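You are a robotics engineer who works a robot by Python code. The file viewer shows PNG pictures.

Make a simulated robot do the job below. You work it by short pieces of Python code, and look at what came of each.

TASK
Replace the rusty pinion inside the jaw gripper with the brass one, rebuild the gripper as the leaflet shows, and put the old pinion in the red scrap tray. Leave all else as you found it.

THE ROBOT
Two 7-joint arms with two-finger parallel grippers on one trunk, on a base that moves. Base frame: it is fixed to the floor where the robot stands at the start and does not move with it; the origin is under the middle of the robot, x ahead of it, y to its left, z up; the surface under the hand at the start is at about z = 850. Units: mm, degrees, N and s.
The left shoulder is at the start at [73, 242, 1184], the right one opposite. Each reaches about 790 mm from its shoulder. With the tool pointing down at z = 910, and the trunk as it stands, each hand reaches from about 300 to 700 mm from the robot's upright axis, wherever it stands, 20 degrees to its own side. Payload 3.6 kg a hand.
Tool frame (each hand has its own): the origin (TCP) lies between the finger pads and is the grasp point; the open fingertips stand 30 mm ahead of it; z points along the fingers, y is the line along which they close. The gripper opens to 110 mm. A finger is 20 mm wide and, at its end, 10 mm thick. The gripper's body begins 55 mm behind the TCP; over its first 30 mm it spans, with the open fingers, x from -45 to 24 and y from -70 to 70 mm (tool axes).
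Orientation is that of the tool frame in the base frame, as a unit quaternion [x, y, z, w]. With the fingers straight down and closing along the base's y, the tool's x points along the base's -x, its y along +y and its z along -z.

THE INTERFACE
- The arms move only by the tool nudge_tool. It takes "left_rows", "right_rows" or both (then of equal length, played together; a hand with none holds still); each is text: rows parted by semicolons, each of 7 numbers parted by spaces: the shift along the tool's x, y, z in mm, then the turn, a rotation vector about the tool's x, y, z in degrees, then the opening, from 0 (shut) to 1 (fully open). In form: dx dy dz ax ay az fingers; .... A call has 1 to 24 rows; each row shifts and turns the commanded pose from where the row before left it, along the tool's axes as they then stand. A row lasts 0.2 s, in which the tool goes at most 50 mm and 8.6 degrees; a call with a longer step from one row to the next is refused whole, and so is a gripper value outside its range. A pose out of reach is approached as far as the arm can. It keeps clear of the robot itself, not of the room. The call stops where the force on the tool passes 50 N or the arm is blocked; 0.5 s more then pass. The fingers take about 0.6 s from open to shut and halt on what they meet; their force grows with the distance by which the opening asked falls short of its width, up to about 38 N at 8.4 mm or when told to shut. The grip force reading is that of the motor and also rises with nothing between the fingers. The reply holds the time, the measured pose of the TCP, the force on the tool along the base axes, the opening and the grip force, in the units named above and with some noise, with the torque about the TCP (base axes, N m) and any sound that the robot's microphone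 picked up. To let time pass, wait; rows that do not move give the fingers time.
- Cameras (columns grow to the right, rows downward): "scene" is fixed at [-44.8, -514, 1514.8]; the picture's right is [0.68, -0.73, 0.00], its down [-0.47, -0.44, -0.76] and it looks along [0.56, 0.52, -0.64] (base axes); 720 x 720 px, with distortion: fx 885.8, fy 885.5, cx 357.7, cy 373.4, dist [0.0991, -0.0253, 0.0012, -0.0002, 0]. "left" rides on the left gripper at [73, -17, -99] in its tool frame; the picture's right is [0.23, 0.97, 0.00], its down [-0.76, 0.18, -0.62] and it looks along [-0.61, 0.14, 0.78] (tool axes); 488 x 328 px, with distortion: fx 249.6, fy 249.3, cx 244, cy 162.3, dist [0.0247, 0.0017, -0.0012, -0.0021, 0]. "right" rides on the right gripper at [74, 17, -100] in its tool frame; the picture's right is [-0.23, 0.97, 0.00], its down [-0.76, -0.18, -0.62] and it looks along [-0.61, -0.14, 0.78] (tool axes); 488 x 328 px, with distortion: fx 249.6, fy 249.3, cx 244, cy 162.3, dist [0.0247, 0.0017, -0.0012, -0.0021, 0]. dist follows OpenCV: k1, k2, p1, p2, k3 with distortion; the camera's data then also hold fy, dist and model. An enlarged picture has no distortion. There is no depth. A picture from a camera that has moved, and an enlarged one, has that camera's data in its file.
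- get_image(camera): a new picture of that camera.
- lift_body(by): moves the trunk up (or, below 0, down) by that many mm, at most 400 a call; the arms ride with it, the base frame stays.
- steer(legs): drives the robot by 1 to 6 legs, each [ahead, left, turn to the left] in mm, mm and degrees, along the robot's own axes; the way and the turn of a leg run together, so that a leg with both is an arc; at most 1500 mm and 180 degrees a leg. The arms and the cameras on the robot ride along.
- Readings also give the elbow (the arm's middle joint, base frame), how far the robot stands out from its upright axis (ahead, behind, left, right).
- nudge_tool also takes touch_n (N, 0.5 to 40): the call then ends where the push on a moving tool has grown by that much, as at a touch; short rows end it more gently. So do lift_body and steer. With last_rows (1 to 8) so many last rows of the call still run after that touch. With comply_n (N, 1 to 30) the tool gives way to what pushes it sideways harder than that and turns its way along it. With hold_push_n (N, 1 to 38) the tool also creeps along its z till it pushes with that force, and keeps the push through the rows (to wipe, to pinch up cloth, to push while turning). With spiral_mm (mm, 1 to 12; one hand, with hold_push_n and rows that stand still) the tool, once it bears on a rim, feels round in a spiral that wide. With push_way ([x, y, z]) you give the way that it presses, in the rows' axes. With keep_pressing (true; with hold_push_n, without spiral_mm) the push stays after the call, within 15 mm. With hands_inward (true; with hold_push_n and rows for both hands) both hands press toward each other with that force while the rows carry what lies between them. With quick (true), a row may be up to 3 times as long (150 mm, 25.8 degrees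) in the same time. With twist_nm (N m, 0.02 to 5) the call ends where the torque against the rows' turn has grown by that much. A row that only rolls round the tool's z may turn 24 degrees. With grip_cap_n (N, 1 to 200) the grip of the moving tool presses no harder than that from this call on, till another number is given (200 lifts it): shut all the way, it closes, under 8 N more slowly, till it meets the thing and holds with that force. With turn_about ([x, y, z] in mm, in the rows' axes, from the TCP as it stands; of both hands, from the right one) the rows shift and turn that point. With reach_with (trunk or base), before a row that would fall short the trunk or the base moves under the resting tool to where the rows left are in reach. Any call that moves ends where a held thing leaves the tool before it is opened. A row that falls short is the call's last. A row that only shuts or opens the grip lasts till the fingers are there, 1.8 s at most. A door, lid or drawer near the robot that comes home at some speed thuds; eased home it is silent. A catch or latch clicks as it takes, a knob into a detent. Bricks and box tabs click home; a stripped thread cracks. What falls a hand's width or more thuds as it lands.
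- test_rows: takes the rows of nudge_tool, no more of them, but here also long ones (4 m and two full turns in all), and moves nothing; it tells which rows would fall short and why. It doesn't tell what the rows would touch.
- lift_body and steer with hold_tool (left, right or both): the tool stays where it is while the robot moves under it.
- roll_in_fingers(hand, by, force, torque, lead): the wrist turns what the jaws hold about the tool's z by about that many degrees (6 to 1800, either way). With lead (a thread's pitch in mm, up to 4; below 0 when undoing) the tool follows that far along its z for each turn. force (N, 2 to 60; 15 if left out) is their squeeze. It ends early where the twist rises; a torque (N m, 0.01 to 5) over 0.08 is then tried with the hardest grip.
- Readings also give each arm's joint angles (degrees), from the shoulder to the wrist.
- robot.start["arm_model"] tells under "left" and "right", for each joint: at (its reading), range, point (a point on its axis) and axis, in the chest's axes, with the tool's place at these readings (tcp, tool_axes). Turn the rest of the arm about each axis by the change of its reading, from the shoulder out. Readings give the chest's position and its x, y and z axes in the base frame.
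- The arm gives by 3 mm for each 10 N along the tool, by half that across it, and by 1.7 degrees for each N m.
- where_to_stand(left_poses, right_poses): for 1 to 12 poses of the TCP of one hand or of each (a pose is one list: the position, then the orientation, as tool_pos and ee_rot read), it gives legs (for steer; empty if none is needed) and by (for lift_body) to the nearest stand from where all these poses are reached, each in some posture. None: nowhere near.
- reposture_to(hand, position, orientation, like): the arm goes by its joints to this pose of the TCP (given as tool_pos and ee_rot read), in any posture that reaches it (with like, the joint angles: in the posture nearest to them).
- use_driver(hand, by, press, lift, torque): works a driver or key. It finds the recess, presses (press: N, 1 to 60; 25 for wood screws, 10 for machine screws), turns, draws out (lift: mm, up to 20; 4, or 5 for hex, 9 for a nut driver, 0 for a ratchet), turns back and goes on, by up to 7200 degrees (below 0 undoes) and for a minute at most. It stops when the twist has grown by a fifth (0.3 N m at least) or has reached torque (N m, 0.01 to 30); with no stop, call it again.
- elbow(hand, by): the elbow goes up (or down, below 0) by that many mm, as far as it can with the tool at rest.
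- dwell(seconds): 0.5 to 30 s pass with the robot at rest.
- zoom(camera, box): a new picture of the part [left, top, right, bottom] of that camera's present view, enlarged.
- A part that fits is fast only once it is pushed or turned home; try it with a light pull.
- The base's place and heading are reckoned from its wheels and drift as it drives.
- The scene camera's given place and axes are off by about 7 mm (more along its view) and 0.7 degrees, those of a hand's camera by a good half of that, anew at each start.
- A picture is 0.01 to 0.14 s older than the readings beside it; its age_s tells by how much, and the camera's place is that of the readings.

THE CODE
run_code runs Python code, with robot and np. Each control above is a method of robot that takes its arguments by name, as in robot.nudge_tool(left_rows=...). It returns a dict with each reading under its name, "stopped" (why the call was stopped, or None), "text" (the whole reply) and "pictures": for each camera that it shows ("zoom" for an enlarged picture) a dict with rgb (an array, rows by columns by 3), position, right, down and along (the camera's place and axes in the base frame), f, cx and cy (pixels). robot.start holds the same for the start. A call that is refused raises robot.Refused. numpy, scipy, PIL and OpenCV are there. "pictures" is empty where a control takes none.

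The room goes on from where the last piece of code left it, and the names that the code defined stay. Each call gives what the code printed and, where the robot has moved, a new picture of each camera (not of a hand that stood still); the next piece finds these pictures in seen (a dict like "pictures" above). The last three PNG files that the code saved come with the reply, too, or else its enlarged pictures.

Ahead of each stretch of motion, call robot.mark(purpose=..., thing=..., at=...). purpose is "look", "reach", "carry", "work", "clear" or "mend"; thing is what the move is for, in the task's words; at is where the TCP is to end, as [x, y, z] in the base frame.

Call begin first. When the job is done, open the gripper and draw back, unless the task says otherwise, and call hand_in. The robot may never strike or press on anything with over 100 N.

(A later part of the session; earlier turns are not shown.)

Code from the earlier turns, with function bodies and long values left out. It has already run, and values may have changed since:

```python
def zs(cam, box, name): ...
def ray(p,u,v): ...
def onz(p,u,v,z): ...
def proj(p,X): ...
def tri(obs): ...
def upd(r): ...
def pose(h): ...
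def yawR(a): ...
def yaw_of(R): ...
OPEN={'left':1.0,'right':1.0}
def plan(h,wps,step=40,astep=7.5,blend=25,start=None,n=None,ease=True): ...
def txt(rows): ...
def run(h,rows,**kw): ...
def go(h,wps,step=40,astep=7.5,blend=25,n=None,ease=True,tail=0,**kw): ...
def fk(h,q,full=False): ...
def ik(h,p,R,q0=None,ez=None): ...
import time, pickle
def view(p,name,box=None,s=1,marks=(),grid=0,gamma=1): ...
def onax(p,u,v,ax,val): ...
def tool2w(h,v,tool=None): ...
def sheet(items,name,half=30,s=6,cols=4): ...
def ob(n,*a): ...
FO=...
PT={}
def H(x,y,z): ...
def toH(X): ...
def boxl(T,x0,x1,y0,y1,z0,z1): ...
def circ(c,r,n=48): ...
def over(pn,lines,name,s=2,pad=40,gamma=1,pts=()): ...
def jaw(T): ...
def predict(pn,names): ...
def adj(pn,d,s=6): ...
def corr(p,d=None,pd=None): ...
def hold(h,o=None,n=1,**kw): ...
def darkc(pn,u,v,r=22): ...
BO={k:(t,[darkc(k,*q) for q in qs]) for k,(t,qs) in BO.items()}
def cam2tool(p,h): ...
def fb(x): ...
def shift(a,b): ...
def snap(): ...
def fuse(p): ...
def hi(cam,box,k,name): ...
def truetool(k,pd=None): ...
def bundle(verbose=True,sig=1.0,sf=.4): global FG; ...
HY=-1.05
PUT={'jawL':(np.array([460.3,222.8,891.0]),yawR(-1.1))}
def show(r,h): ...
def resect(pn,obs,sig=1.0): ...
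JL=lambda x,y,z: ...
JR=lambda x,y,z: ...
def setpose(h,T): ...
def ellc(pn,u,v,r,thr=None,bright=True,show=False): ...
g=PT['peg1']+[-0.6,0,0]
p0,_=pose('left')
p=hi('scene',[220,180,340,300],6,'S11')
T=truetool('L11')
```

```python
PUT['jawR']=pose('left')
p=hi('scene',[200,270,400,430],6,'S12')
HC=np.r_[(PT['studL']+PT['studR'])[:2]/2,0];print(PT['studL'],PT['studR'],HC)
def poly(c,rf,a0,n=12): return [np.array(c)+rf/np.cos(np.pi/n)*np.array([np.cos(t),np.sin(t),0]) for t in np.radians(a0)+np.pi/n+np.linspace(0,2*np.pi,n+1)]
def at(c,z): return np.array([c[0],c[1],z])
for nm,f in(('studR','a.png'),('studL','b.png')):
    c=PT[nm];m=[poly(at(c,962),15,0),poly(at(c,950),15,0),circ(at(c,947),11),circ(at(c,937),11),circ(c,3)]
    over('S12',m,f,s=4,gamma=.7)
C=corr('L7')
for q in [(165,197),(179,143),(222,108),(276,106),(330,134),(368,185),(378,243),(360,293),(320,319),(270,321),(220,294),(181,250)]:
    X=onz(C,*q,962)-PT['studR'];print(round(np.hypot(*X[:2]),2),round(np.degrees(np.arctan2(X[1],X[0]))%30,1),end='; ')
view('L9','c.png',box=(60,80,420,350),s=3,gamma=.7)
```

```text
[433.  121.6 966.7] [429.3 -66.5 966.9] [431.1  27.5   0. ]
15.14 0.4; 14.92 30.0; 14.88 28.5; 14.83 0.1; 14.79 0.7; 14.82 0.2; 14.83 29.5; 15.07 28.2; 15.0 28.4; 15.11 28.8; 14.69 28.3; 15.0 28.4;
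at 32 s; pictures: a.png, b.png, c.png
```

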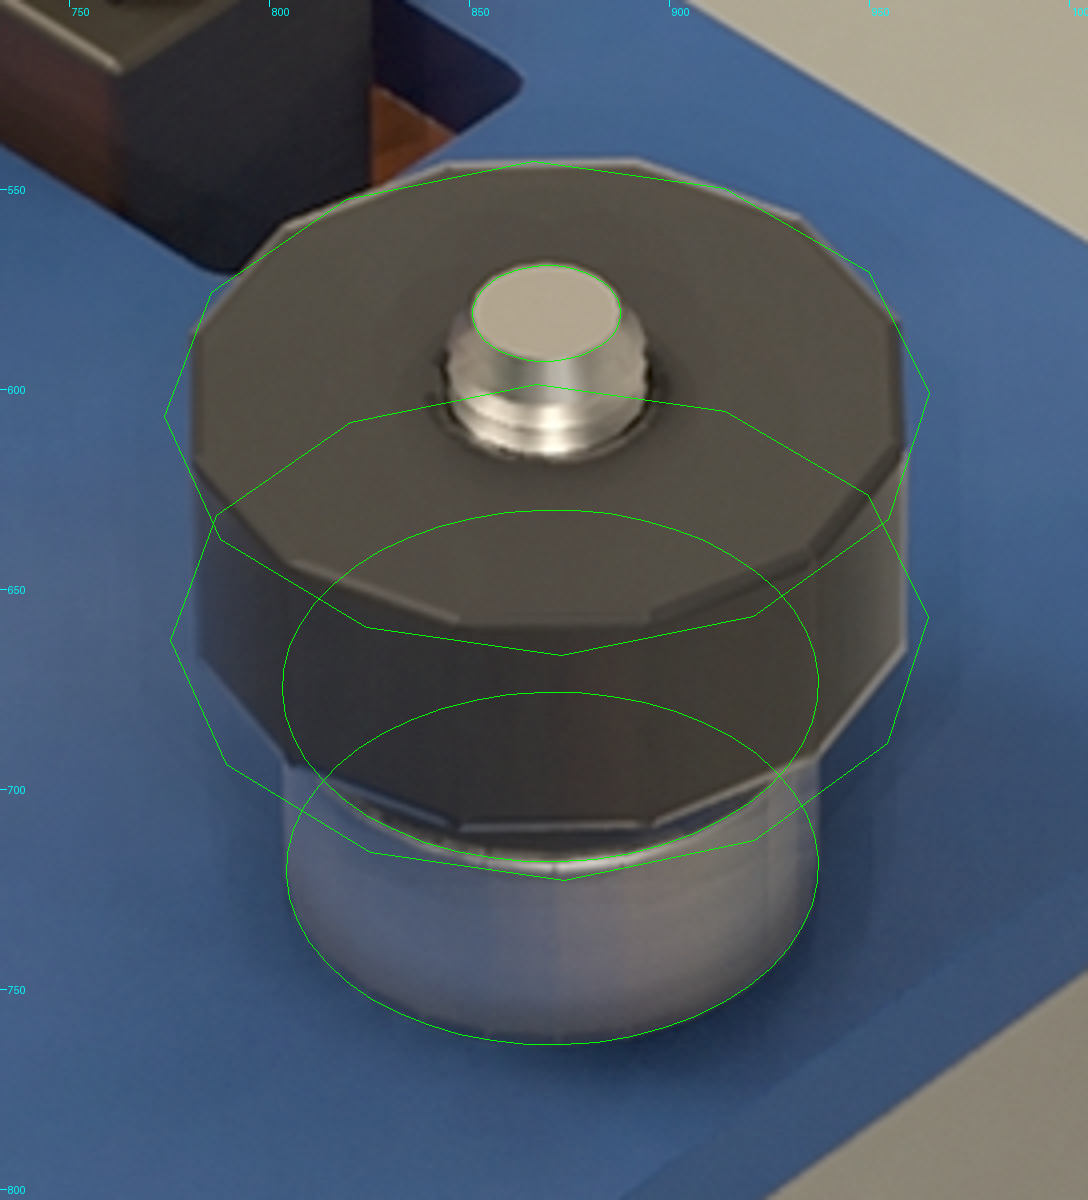

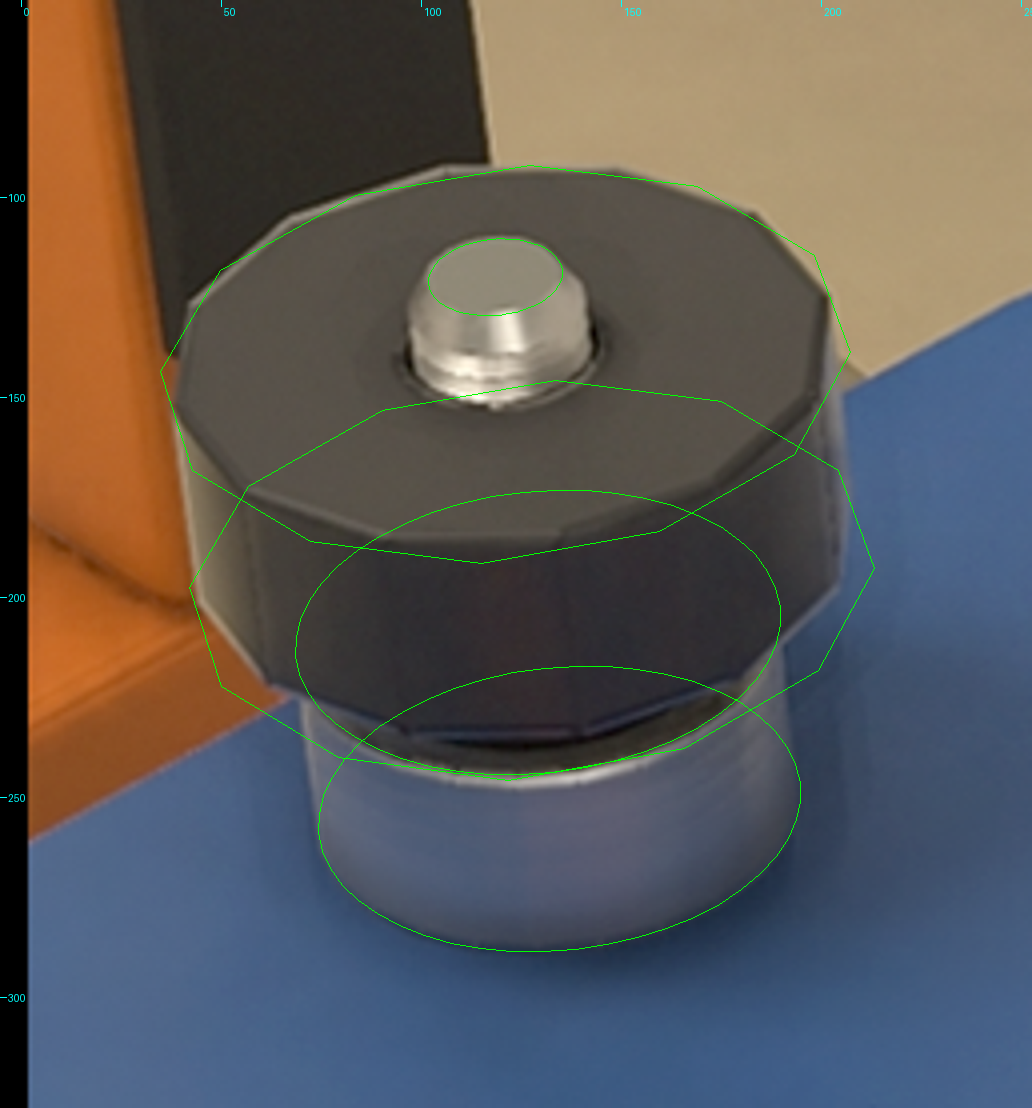

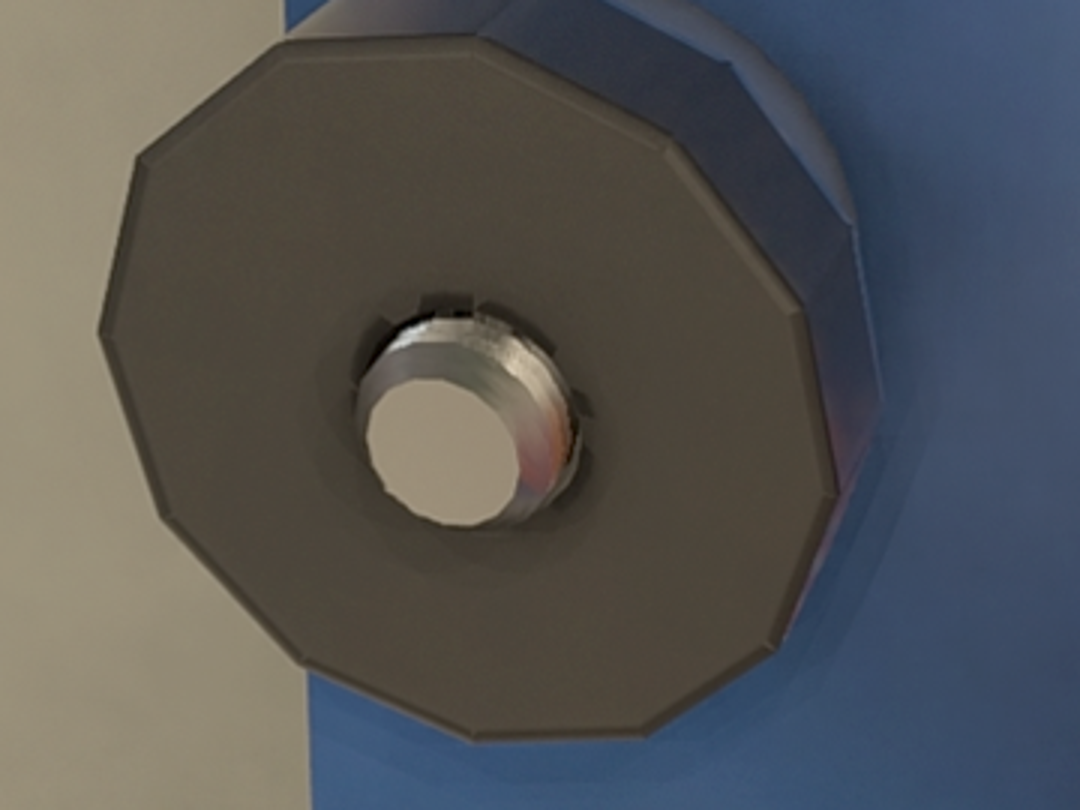

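```python
p0,_=pose('left')
robot.mark(purpose='clear',thing='right jaw of the gripper',at=list(p0+[0,0,40]))
hold('left',38)
c=PT['studL']
robot.mark(purpose='reach',thing='left nut of the gripper',at=[c[0],c[1],982])
r=go('left',[(p0+[0,0,55],None,None),([600,205,990],yawR(-8),None),([c[0]+15,c[1]+8,1025],yawR(-68),40),([c[0],c[1],1005],yawR(-76),40)],step=38,blend=30,tail=2)
print(r['left_joint angles'])
p=hi('left',[100,0,440,190],4,'L13');view(p,'a.png',s=1,grid=50)
p=hi('scene',[160,220,280,340],6,'S13');view(p,'b.png',s=1.3,grid=50)
```

```text
t 33.0 stop  | left pos [615.5, 219.3, 890.4] yaw -0.8 z [-0.  -0.4] F [0.7, -0.4, -0.8] M [0.01, -0.02, 0.02] w 38.2 g 0.0
t 36.2 stop  | left pos [431.9, 125.3, 1008.4] yaw -76.2 z [0.3 0. ] F [-0.4, -0.3, 1.1] M [-0.06, -0.03, 0.01] w 38.9 g 0.0
[91.9, 35.0, -79.6, 113.8, 129.4, -121.6, 43.8]
at 36 s; pictures: scene, left, a.png, b.png
```

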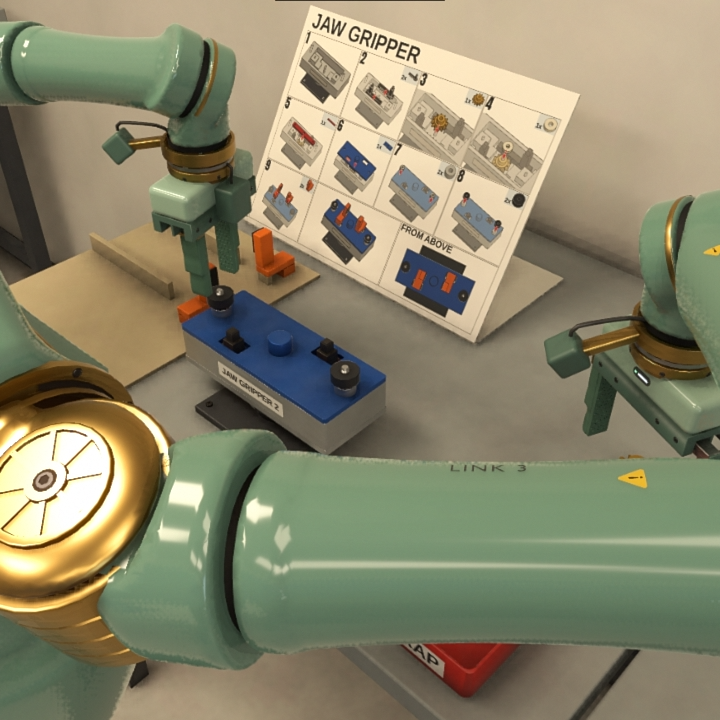

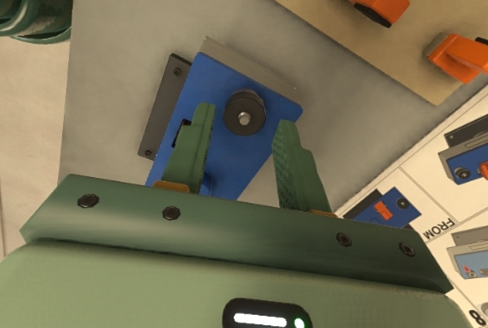

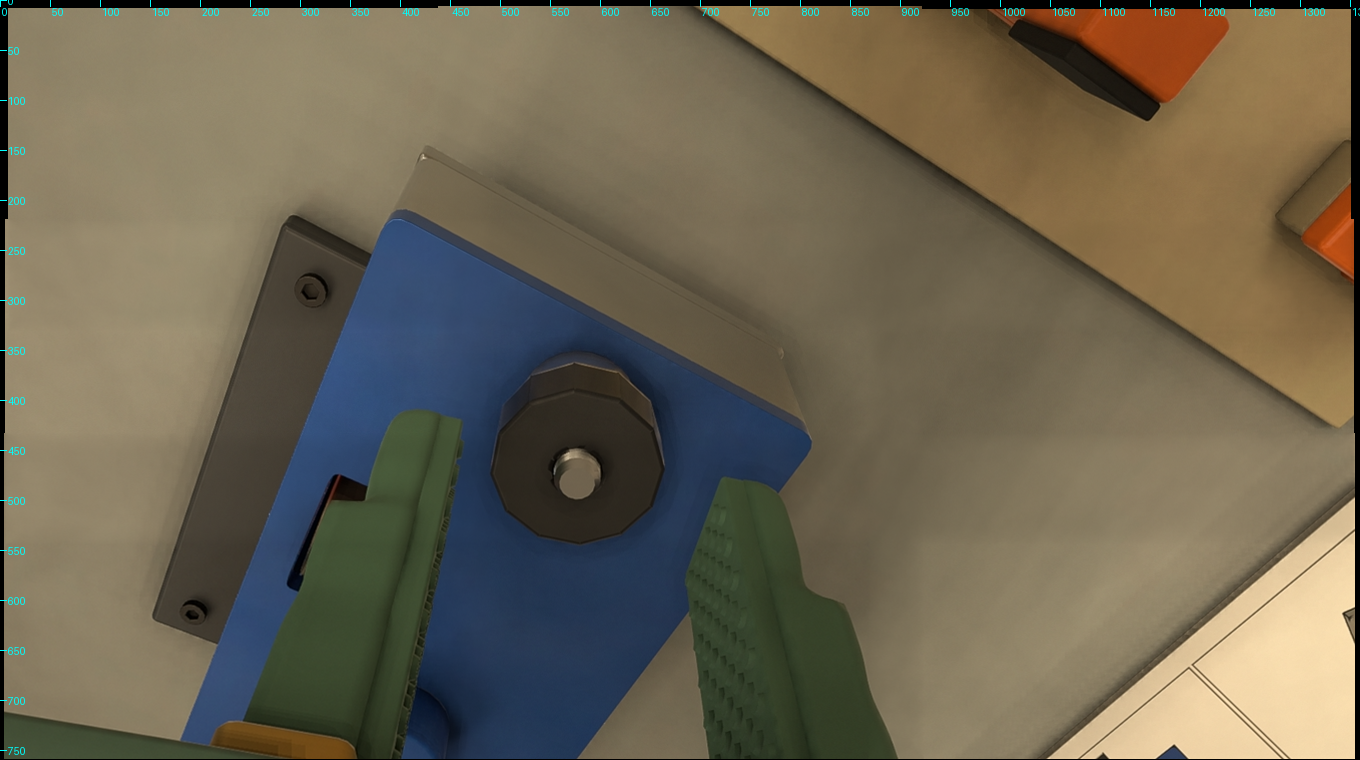

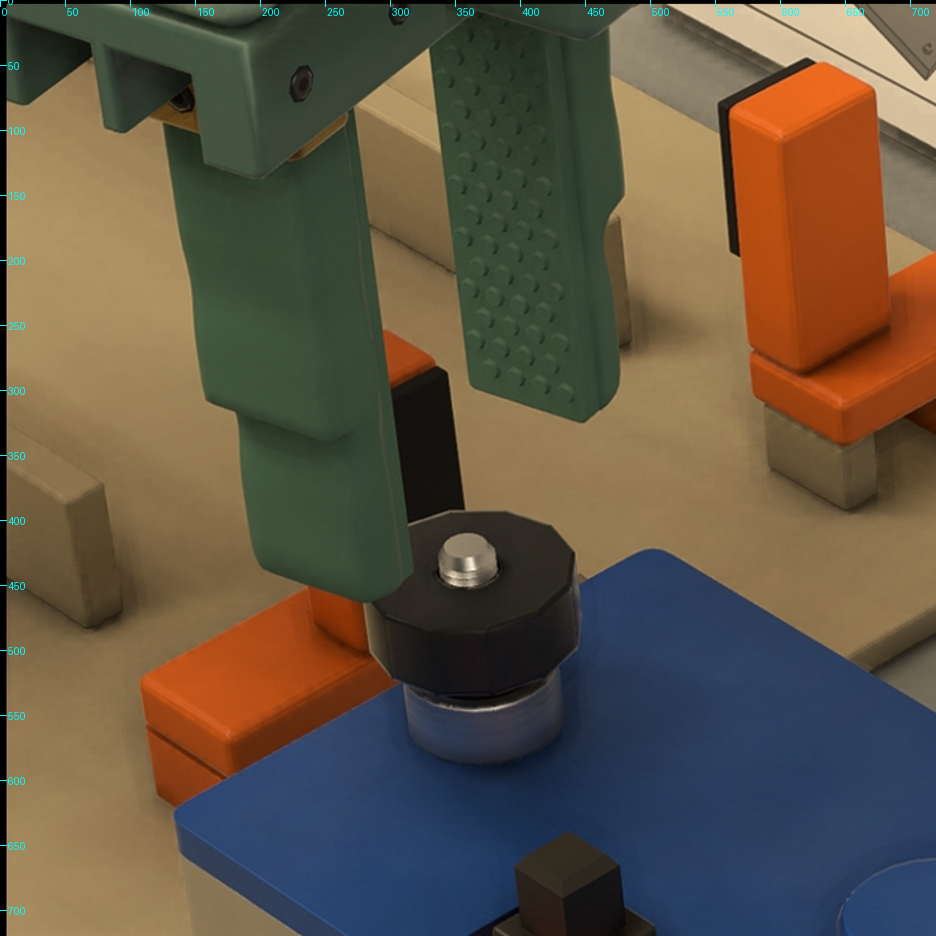

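```python
q=ellc('L13',577,483,35,show=True);print(proj(corr('L13'),PT['studL']))
ob('studL','L13',*q)
for k,kk in(('S12','studL'),('S12','studR')): ob(kk,k,*ellc(k,*proj(corr(k),PT[kk]),35,show=True))
ob('studR','L8',218.9,248.7,'L9',207.4,230.1)
sheet(predict('L13',['bolt','bolt2','matFR'])+[('S13',469/1.3,384/1.3,'f'),('S13',583/1.3,424/1.3,'f'),('L13',461,419,'f'),('L13',722,477,'f'),('L13',685,580,'f')],'a.png',half=25,s=6,cols=4)
```

```text
L13 ell 579.5 477.0 [32.6 44.3]
[582.5 480.1]
S12 ell 117.7 119.9 [17.5 32.6]
S12 ell 869.1 580.8 [21.1 34. ]
at 36 s; pictures: a.png
```

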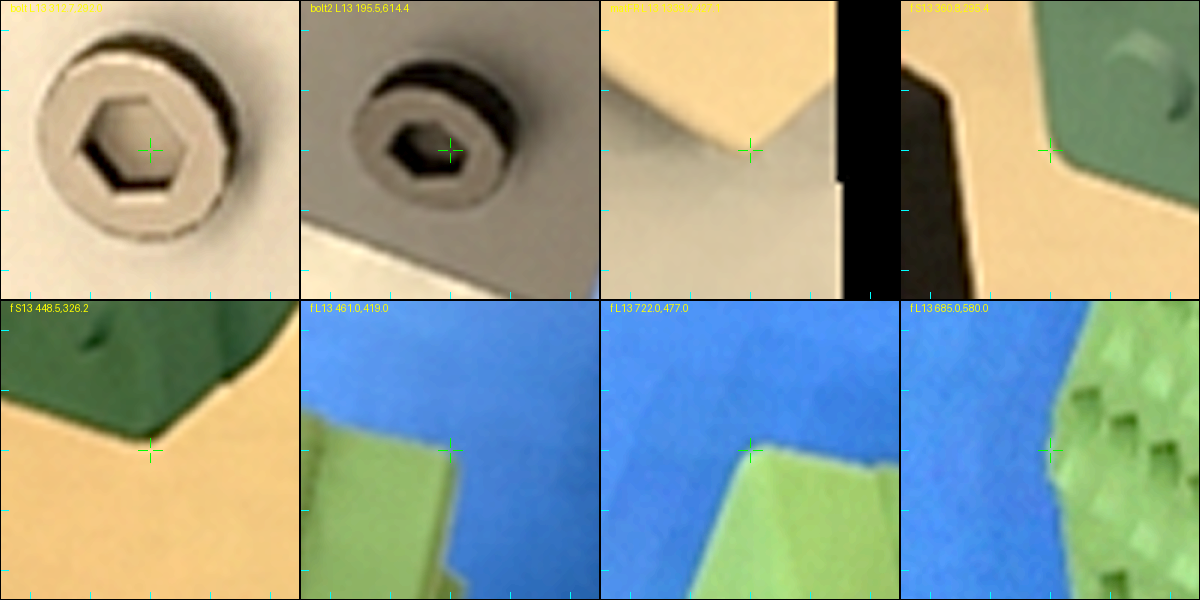

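```python
adj('L13',dict(bolt=(-16,-6),bolt2=(-21,-2),matFR=(-8,5)))
FO+=[('S13','left','L13',38.9,1,1,361.2,297),('S13','left','L13',38.9,-1,1,448.7,325.3),('L13','left','L13',38.9,1,-1,463,419.3),('L13','left','L13',38.9,1,1,722,475.5),('L13','left','L13',38.9,-1,1,684,578)]
q=ellc('L13',575,485,35,thr=6,show=True);ob('studL','L13',*q)
sheet([('L13',*q,'studL')],'a.png',half=35,s=8,cols=1)
bundle();T=truetool('L13');print(T[0],yaw_of(T[1]))
```

```text
L13 ell 577.8 478.7 [30.4 40.3]
cost 28.9 n 146
scene [-0.49, 0.13, -9.2, -0.36, 0.68, 0.46, 0.02] [1.29, 1.38, 3.79, 0.07, 0.08, 0.08, 0.36]
left [0.79, 0.42, -10.42, -0.34, -0.45, -0.36, -0.06] [0.25, 0.46, 0.76, 0.1, 0.08, 0.07, 0.26]
right [0.98, 3.01, 1.5, -0.09, 0.0, -0.08, 0.02] [0.83, 0.83, 0.87, 0.29, 0.27, 0.15, 0.4]
finger [ 9.8 -0.7 29.7] {'b1': array([ 23.6, -25.3, -64.8]), 'b2': array([ 23.6, -46. , -64.8])}
big []
studR [429.4 -66.7 967. ] [0.3 0.3 0.6]
bolt [374.   86.3 863.1] [0.3 0.3 0.7]
labTL [386.8  78.2 919.9] [0.3 0.3 0.7]
labTR [384.9 -21.9 919.9] [0.3 0.3 0.7]
labBL [386.7  78.2 901.9] [0.3 0.3 0.7]
labBR [384.8 -21.9 901.7] [0.3 0.3 0.7]
peg1 [614.9 219.  866.4] [0.6 0.5 0.7]
peg2 [525.  220.8 866.3] [0.5 0.4 0.7]
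blk2 [492.6 221.2 868.5] [0.5 0.4 1.1]
matFR [643.6 178.5 855.7] [0.5 0.4 0.6]
rail2end [475.6 276.7 881.2] [0.4 0.4 0.7]
rail1end [585.8 274.9 881.2] [0.4 0.5 0.7]
studL [432.8 121.5 966.8] [0.3 0.3 0.6]
bolt2 [371.9 -29.5 863.1] [0.4 0.4 0.7]
tenL0 [404.8  70.7 955.1] [0.4 0.5 0.8]
{'L0': [0.1, -0.0, -0.2], 'L1': [-0.6, 0.3, 0.3], 'R1': [0.0, -0.0, -0.0], 'L2': [0.2, -0.3, -0.3], 'L4': [0.0, -0.1, -0.5], 'L5': [0.5, 0.4, -0.5], 'L6': [-0.5, 0.1, 0.4], 'L7': [-0.4, 0.2, 0.3], 'L8': [-0.1, -0.5, -0.2], 'L9': [0.6, -0.0, 0.2], 'L11': [0.3, -0.2, -0.2], 'L13': [0.4, 0.1, 0.3]}
[ 432.1  123.5 1007.6] -76.11785777245534
at 36 s; pictures: a.png
```

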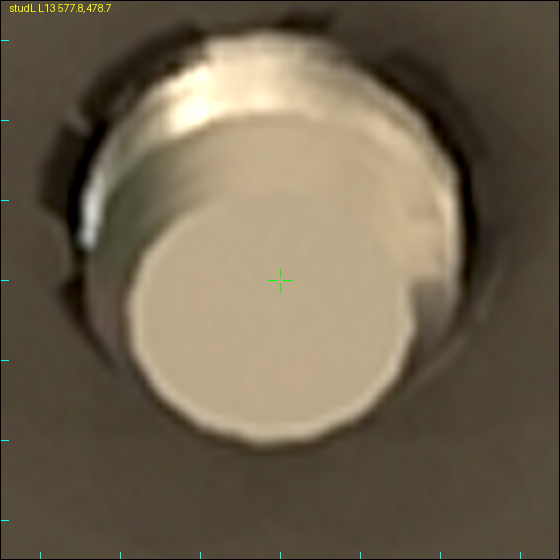

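```python
ob('studL','L13',576.7,483.4);bundle(verbose=False);T=truetool('L13');print(T[0],PT['studL'],PT['studR'])
HC=np.r_[(PT['studL']+PT['studR'])[:2]/2,0]
setpose('left',T);c=PT['studL']
r=go('left',[(at(c,997),yawR(-76),None),(at(c,982),None,None)],step=8,touch_n=8,tail=1)
def rel(pn,u,v,z,h='left'):
    """offset of the point seen at (u,v), height z, in the tool's frame"""
    T=truetool(pn);return T[1].inv().apply(onz(corr(pn),u,v,z)-T[0])
def intool(pn,X): T=truetool(pn);return T[1].inv().apply(np.array(X)-T[0])
p=hi('left',[130,40,340,190],4,'L14')
def nutm(c,zt=962.7,a0=14): return [poly(at(c,zt),14.5,a0),poly(at(c,zt-11.7),14.5,a0),circ(c,3)]
over('L14',nutm(c),'a.png',s=4,gamma=.7);print(truetool('L14')[0])
```

```text
cost 28.8 n 146
scene [-0.51, 0.2, -8.38, -0.35, 0.68, 0.45, 0.01] [1.29, 1.38, 3.77, 0.07, 0.08, 0.08, 0.36]
left [0.66, 0.27, -10.58, -0.39, -0.42, -0.35, 0.02] [0.25, 0.46, 0.76, 0.1, 0.08, 0.07, 0.26]
right [0.98, 3.01, 1.46, -0.09, 0.0, -0.08, 0.02] [0.83, 0.83, 0.87, 0.29, 0.27, 0.15, 0.4]
finger [ 9.8 -0.8 29.7] {'b1': array([ 23.5, -25.1, -64.6]), 'b2': array([ 23.5, -45.8, -64.6])}
big []
[ 431.9  123.6 1007.5] [432.6 121.1 967.1] [429.3 -66.7 967.2]
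t 37.7 stop  | left pos [432.9, 120.3, 981.6] yaw -76.2 z [0.3 0. ] F [-0.2, -0.5, -0.1] M [0.01, 0.01, 0.02] w 38.9 g 0.0
[433.2 120.2 981.1]
at 38 s; pictures: scene, left, a.png
```

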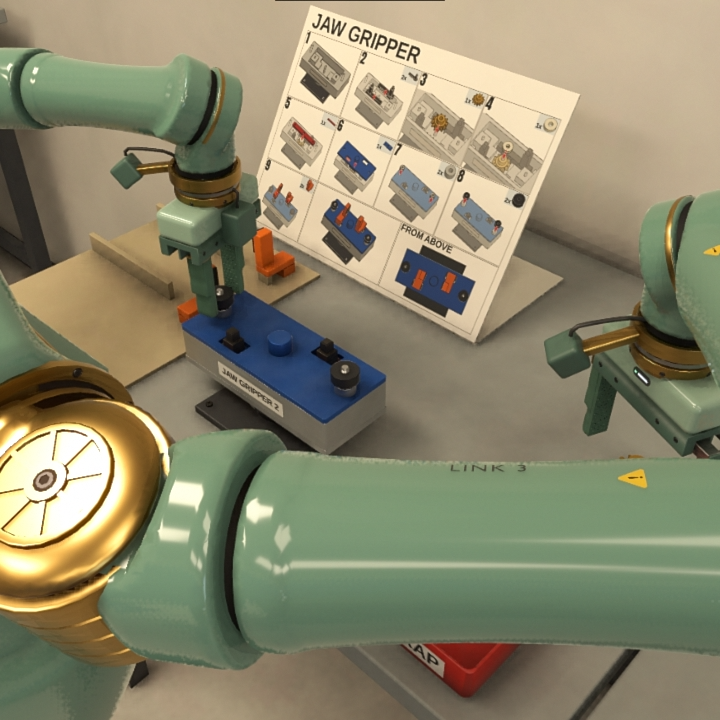

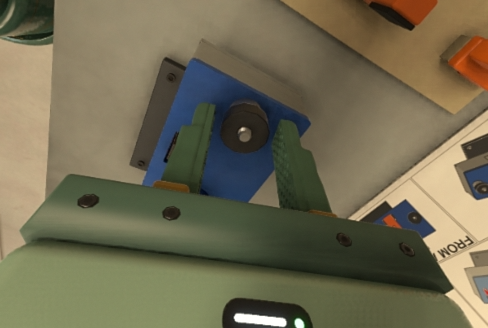

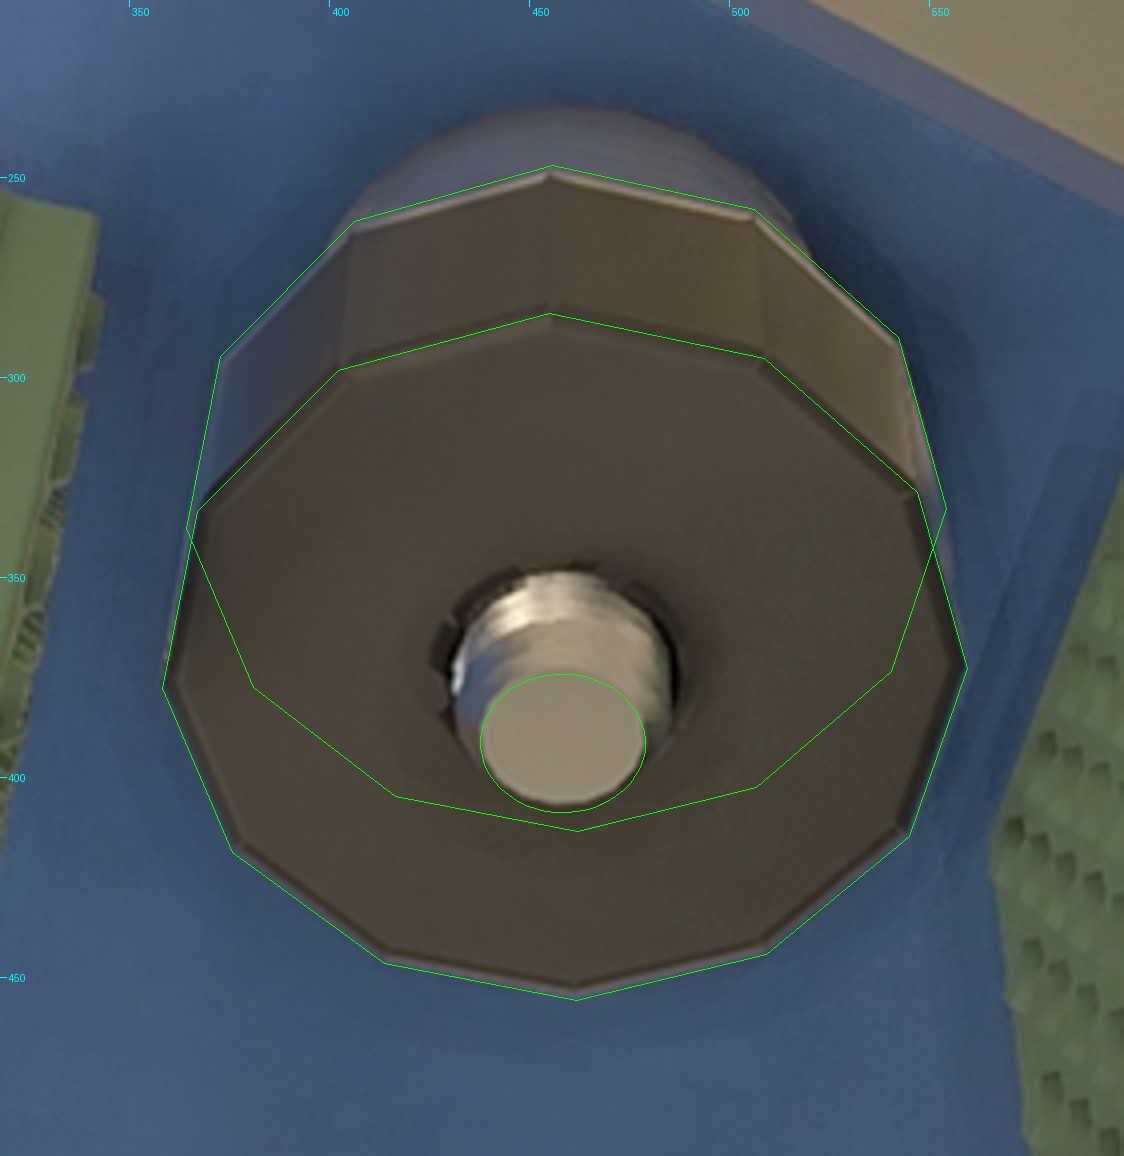

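```python
setpose('left',truetool('L14'))
robot.mark(purpose='work',thing='left nut of the gripper',at=list(at(c,998)))
r=go('left',[(at(c,981.8),yawR(-76),36)],n=1,tail=1)
r=upd(robot.roll_in_fingers(hand='left',by=-360,force=20,torque=1.0,lead=-1.25));show(r,'left');print(r['text'])
p=hi('scene',[160,230,280,350],6,'S15');over('S15',nutm(c),'b.png',s=4,gamma=.7)
p=hi('left',[130,40,340,190],4,'L15');over('L15',nutm(c),'a.png',s=4,gamma=.7)
```

```text
t 38.3 stop  | left pos [433.3, 121.6, 983.6] yaw -76.2 z [-0.5 -0.6] F [-0.3, 1.0, 0.4] M [-0.02, 0.01, -0.01] w 36.1 g 0.0
t 69.9 stop  | left pos [433.5, 121.5, 983.8] yaw -75.9 z [-1.4 -0.5] F [0.1, -0.6, 0.6] M [-0.01, -0.03, 0.02] w 44.3 g 0.1
    fingers rolled: -360.0 | strokes: 4
time: 69.9
left_tool_pos: [433.5, 121.5, 983.8]
left_ee_rot: [0.615, 0.789, -0.006, -0.004]
left_wrist_force: [0.1, -0.6, 0.6]
left_mean force: [0.25, -0.4, 0.28]
left_moment: [-0.01, -0.03, 0.02]
left_gripper_width: 44.3
left_grasp_force: 0.1
left_joint angles: [104.4, 35.0, -97.9, 113.2, 124.6, -101.0, 33.1]
left_elbow: [347.1, 398.1, 1201.4]
right_tool_pos: [485.4, -346.8, 1002.3]
right_ee_rot: [0.216, 0.976, 0.001, 0.0]
right_wrist_force: [0.0, -0.2, -0.6]
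right_mean force: [-0.07, -0.01, -0.12]
right_moment: [0.03, 0.0, -0.01]
right_gripper_width: 110.3
right_grasp_force: 0.0
right_joint angles: [118.8, 60.9, -114.2, 102.0, -111.9, 98.2, -146.6]
right_elbow: [243.3, -498.0, 1229.1]
trunk travel left (down, up): [-296.0, 467.0]
robot x, y, heading: [0.6, -0.3, -0.0]
stands out: [532.0, 270.0, 460.0, 575.0]
chest position: [54.4, 0.2, 1182.5]
chest axes: [[0.9884, 0.0, -0.1517], [0.0, 1.0, 0.0001], [0.1517, -0.0001, 0.9884]]
fingers rolled: -360.0
strokes: 4
at 70 s; pictures: scene, left, b.png, a.png
```

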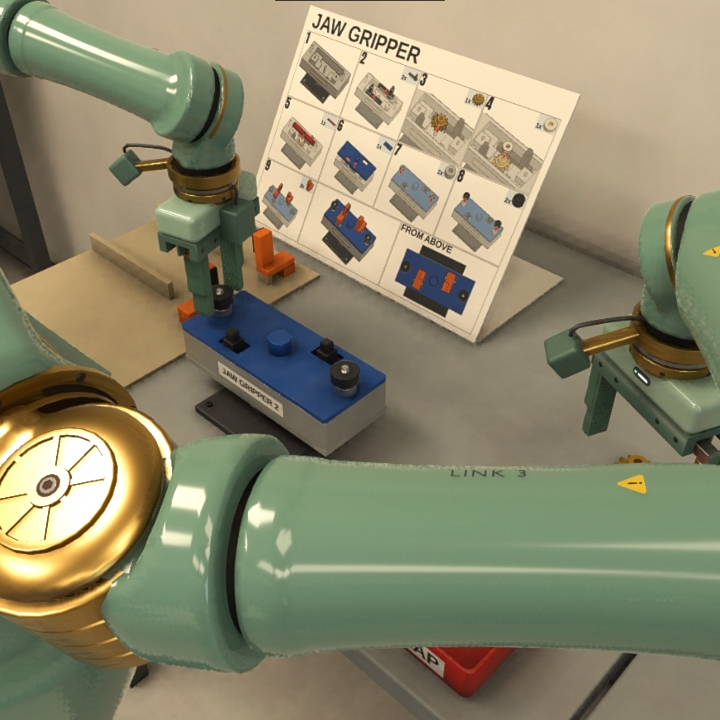

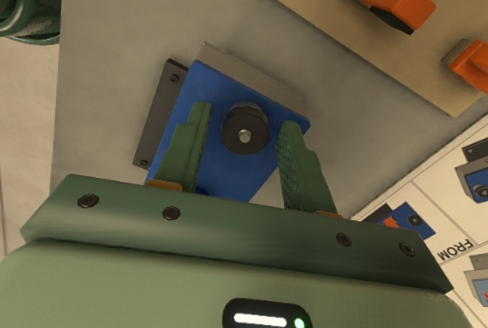

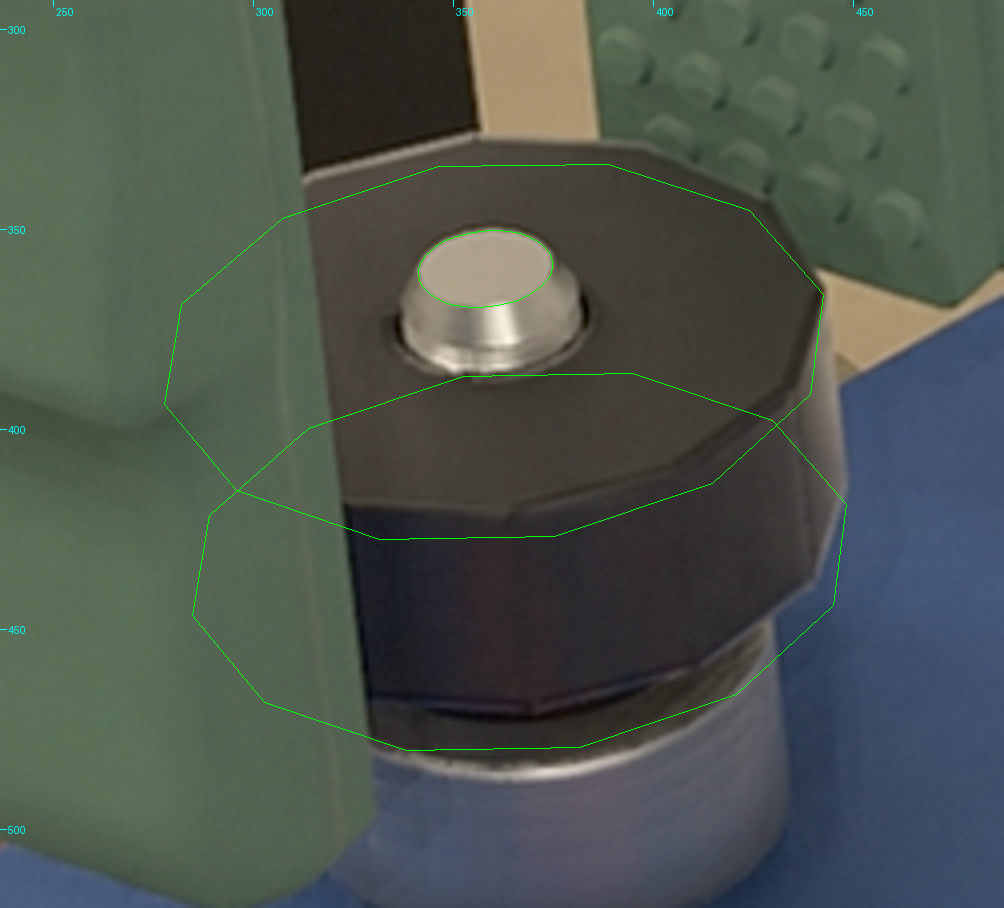

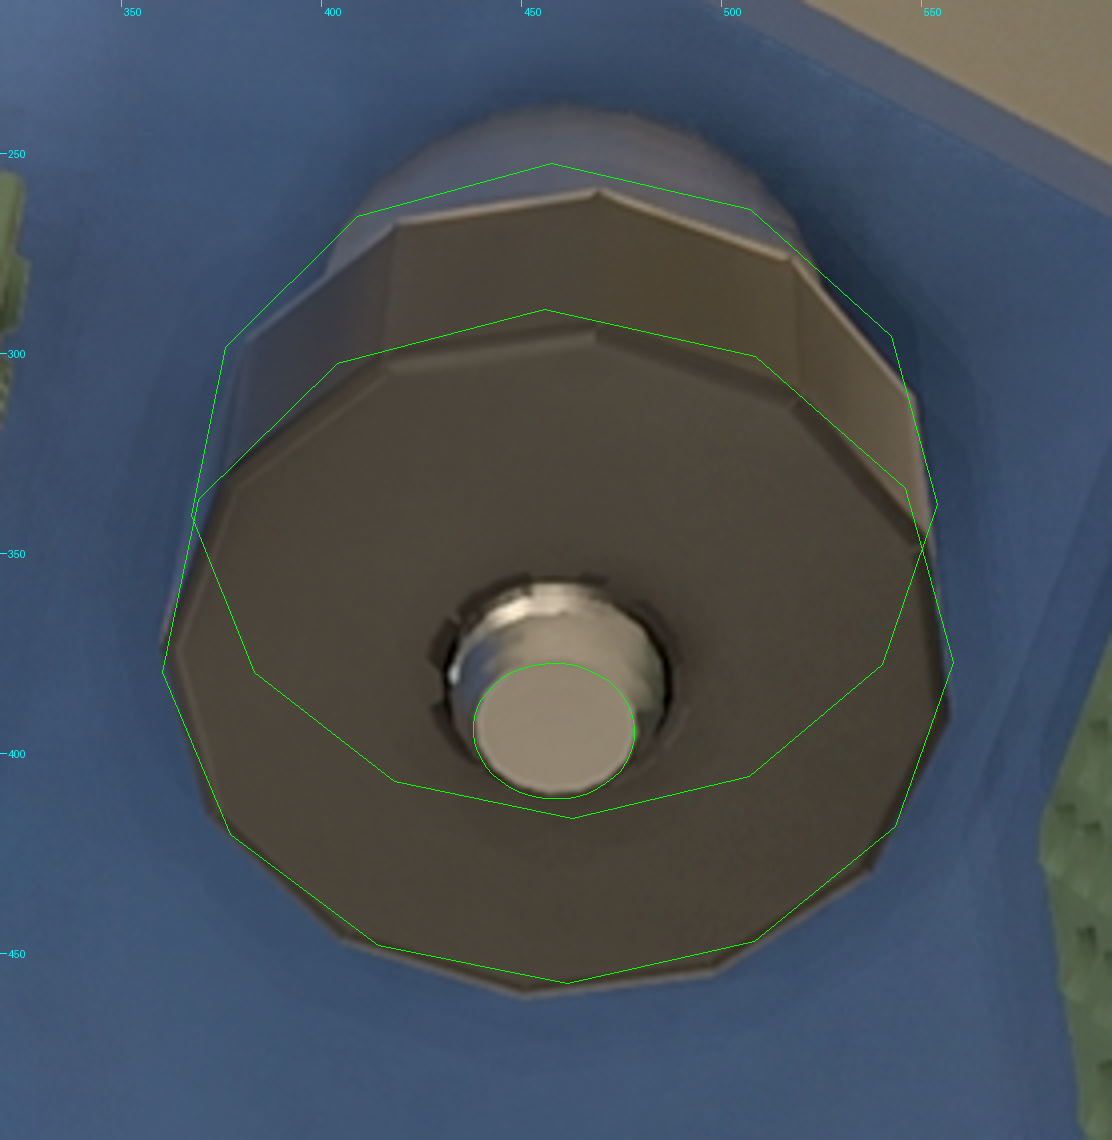

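```python
t0=time.time()
r=upd(robot.roll_in_fingers(hand='left',by=-1800,force=20,torque=1.0,lead=-1.25));show(r,'left');print(time.time()-t0,r['left_joint angles'])
p=hi('scene',[160,220,280,340],6,'S16');over('S16',nutm(c,zt=970.3),'b.png',s=4,gamma=.7)
p=hi('left',[130,40,340,190],4,'L16');over('L16',nutm(c,zt=970.3),'a.png',s=4,gamma=.7)
```

```text
t 141.7 stop  | left pos [432.9, 121.4, 986.0] yaw 75.4 z [-1.1 -0.6] F [-0.5, -0.8, -0.2] M [-0.01, 0.03, 0.0] w 42.3 g 0.0
    fingers rolled: -1050.0 | strokes: 7
68.1468186378479 [131.2, 24.6, -130.0, 113.3, 130.3, -67.6, 165.5]
at 142 s; pictures: scene, left, b.png, a.png
```

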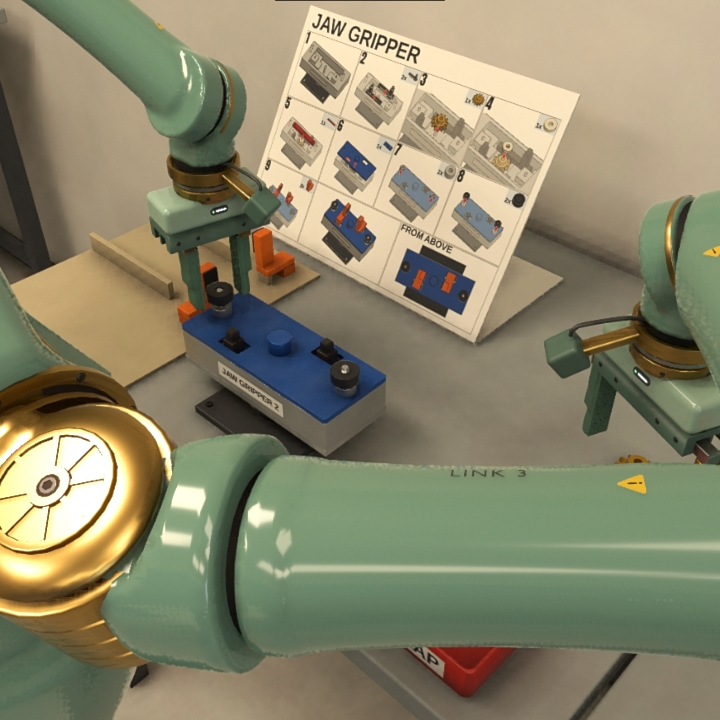

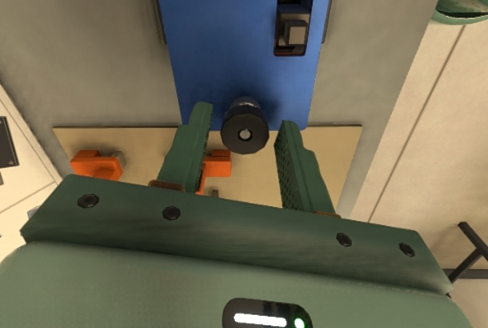

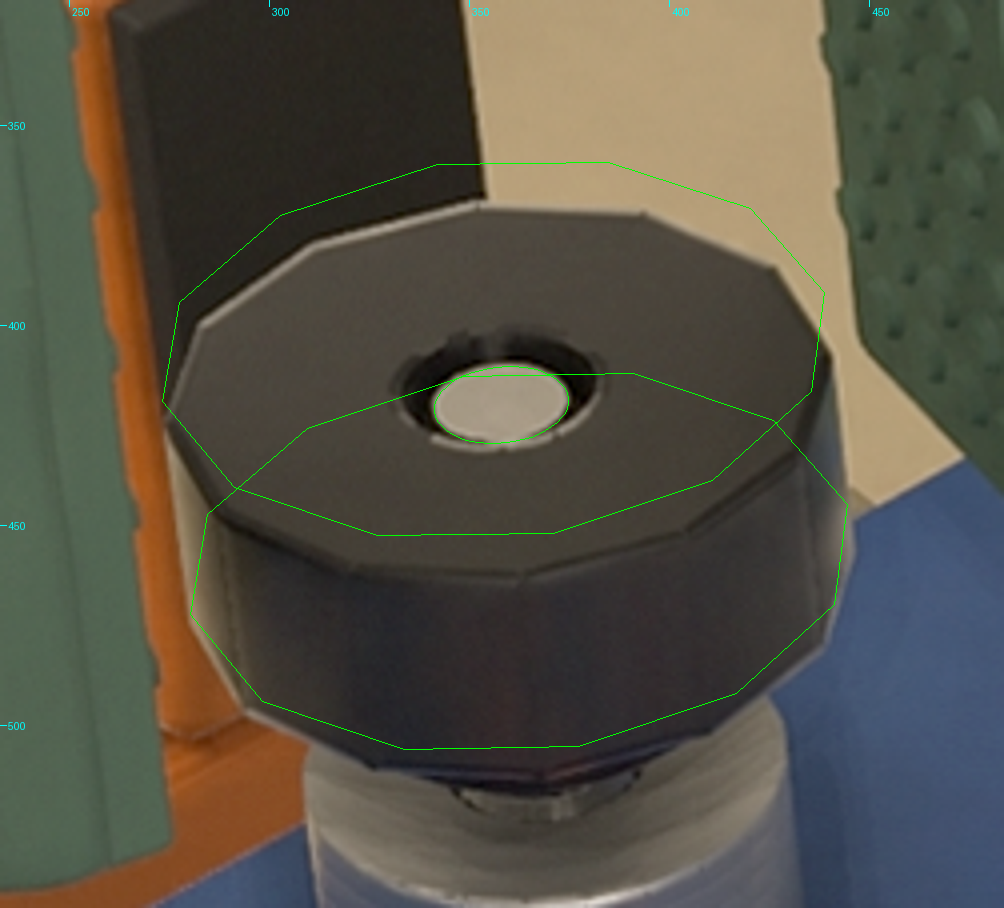

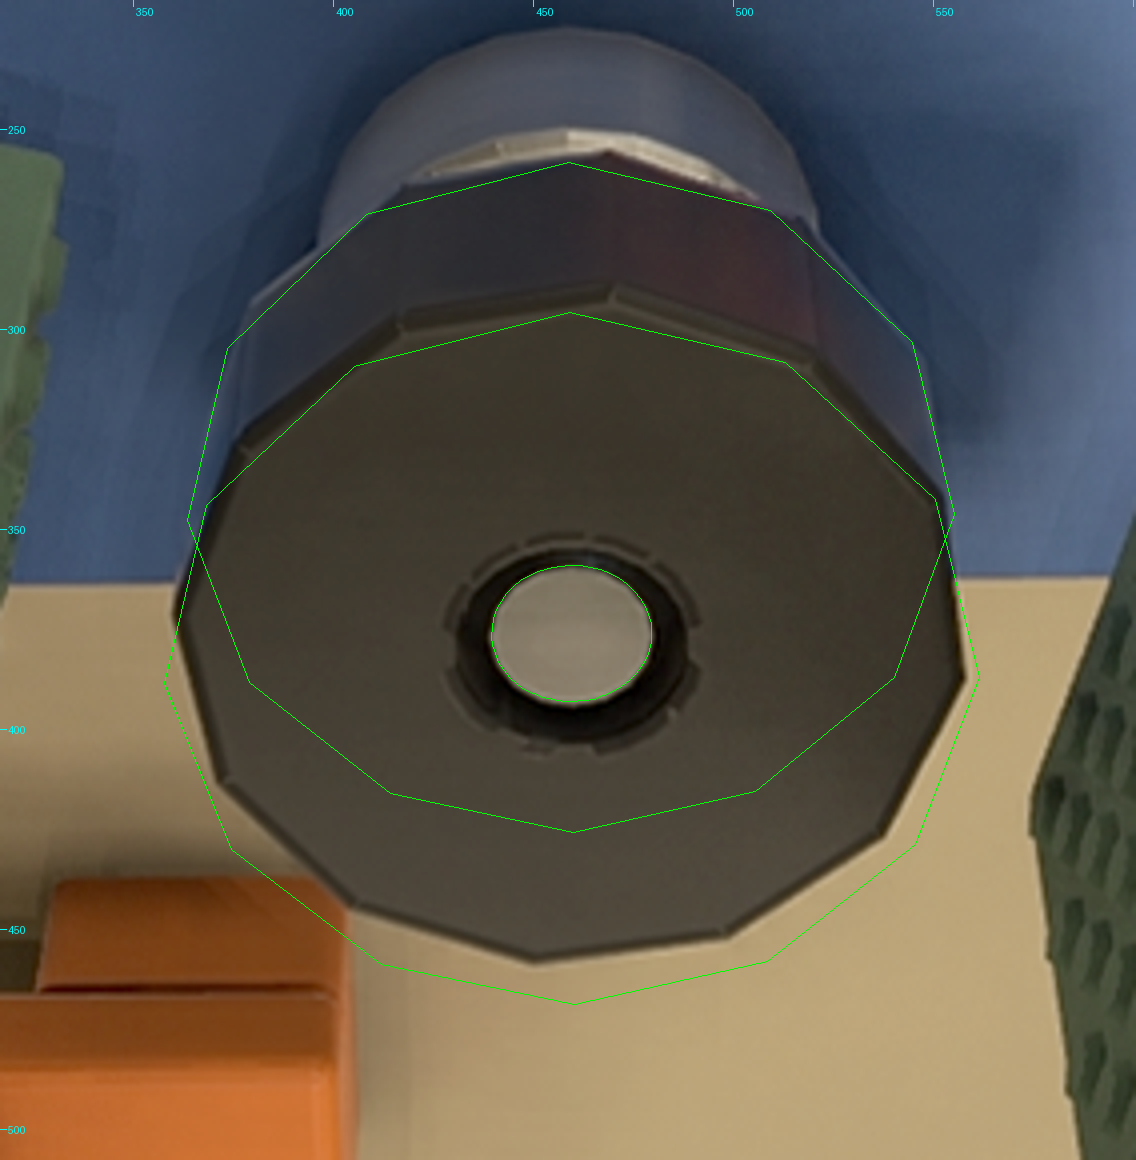

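```python
print(r['text'][-300:])
def spin(h,deg,o=None,dz=0,per=23.5):
    n=int(np.ceil(abs(deg)/per));oo=OPEN[h] if o is None else o/110
    return [[0,0,dz/n,0,0,deg/n,oo]]*n
OPEN['left']=42/110
print(robot.test_rows(left_rows=txt(spin('left',204)))['text'])
r=run('left',spin('left',204));print(r['left_joint angles'])
r=upd(robot.roll_in_fingers(hand='left',by=-1800,force=20,torque=1.0,lead=-1.25));show(r,'left');print(r['left_joint angles'])
p=hi('scene',[160,220,280,340],6,'S16');over('S16',nutm(c,zt=972),'b.png',s=4,gamma=.7)
```

```text
.3, -498.0, 1229.1]
trunk travel left (down, up): [-296.0, 467.0]
robot x, y, heading: [0.6, -0.3, -0.0]
stands out: [532.0, 270.0, 423.0, 575.0]
chest position: [54.3, 0.2, 1182.5]
chest axes: [[0.9884, 0.0, -0.1516], [0.0, 1.0, 0.0001], [0.1516, -0.0001, 0.9884]]
fingers rolled: -1050.0
strokes: 7
every row is in reach
t 143.9 stop  | left pos [433.1, 121.5, 985.8] yaw -129.1 z [-1.4 -0.9] F [0.5, -0.3, -0.3] M [-0.01, -0.01, -0.01] w 42.3 g 0.0
[101.3, 35.3, -93.7, 113.1, 125.1, -105.0, -18.2]
t 174.8 stop it has come off its thread and is still held | left pos [433.9, 120.1, 992.9] yaw 81.8 z [-1.5 -1.3] F [-0.3, 0.2, -0.1] M [-0.02, -0.03, -0.01] w 27.9 g 37.5
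    fingers rolled: -390.0 | strokes: 5 | stopped: it has come off its thread and is still held
[133.0, 24.1, -131.1, 113.1, 132.4, -66.6, 170.1]
at 175 s; pictures: scene, left, b.png
```

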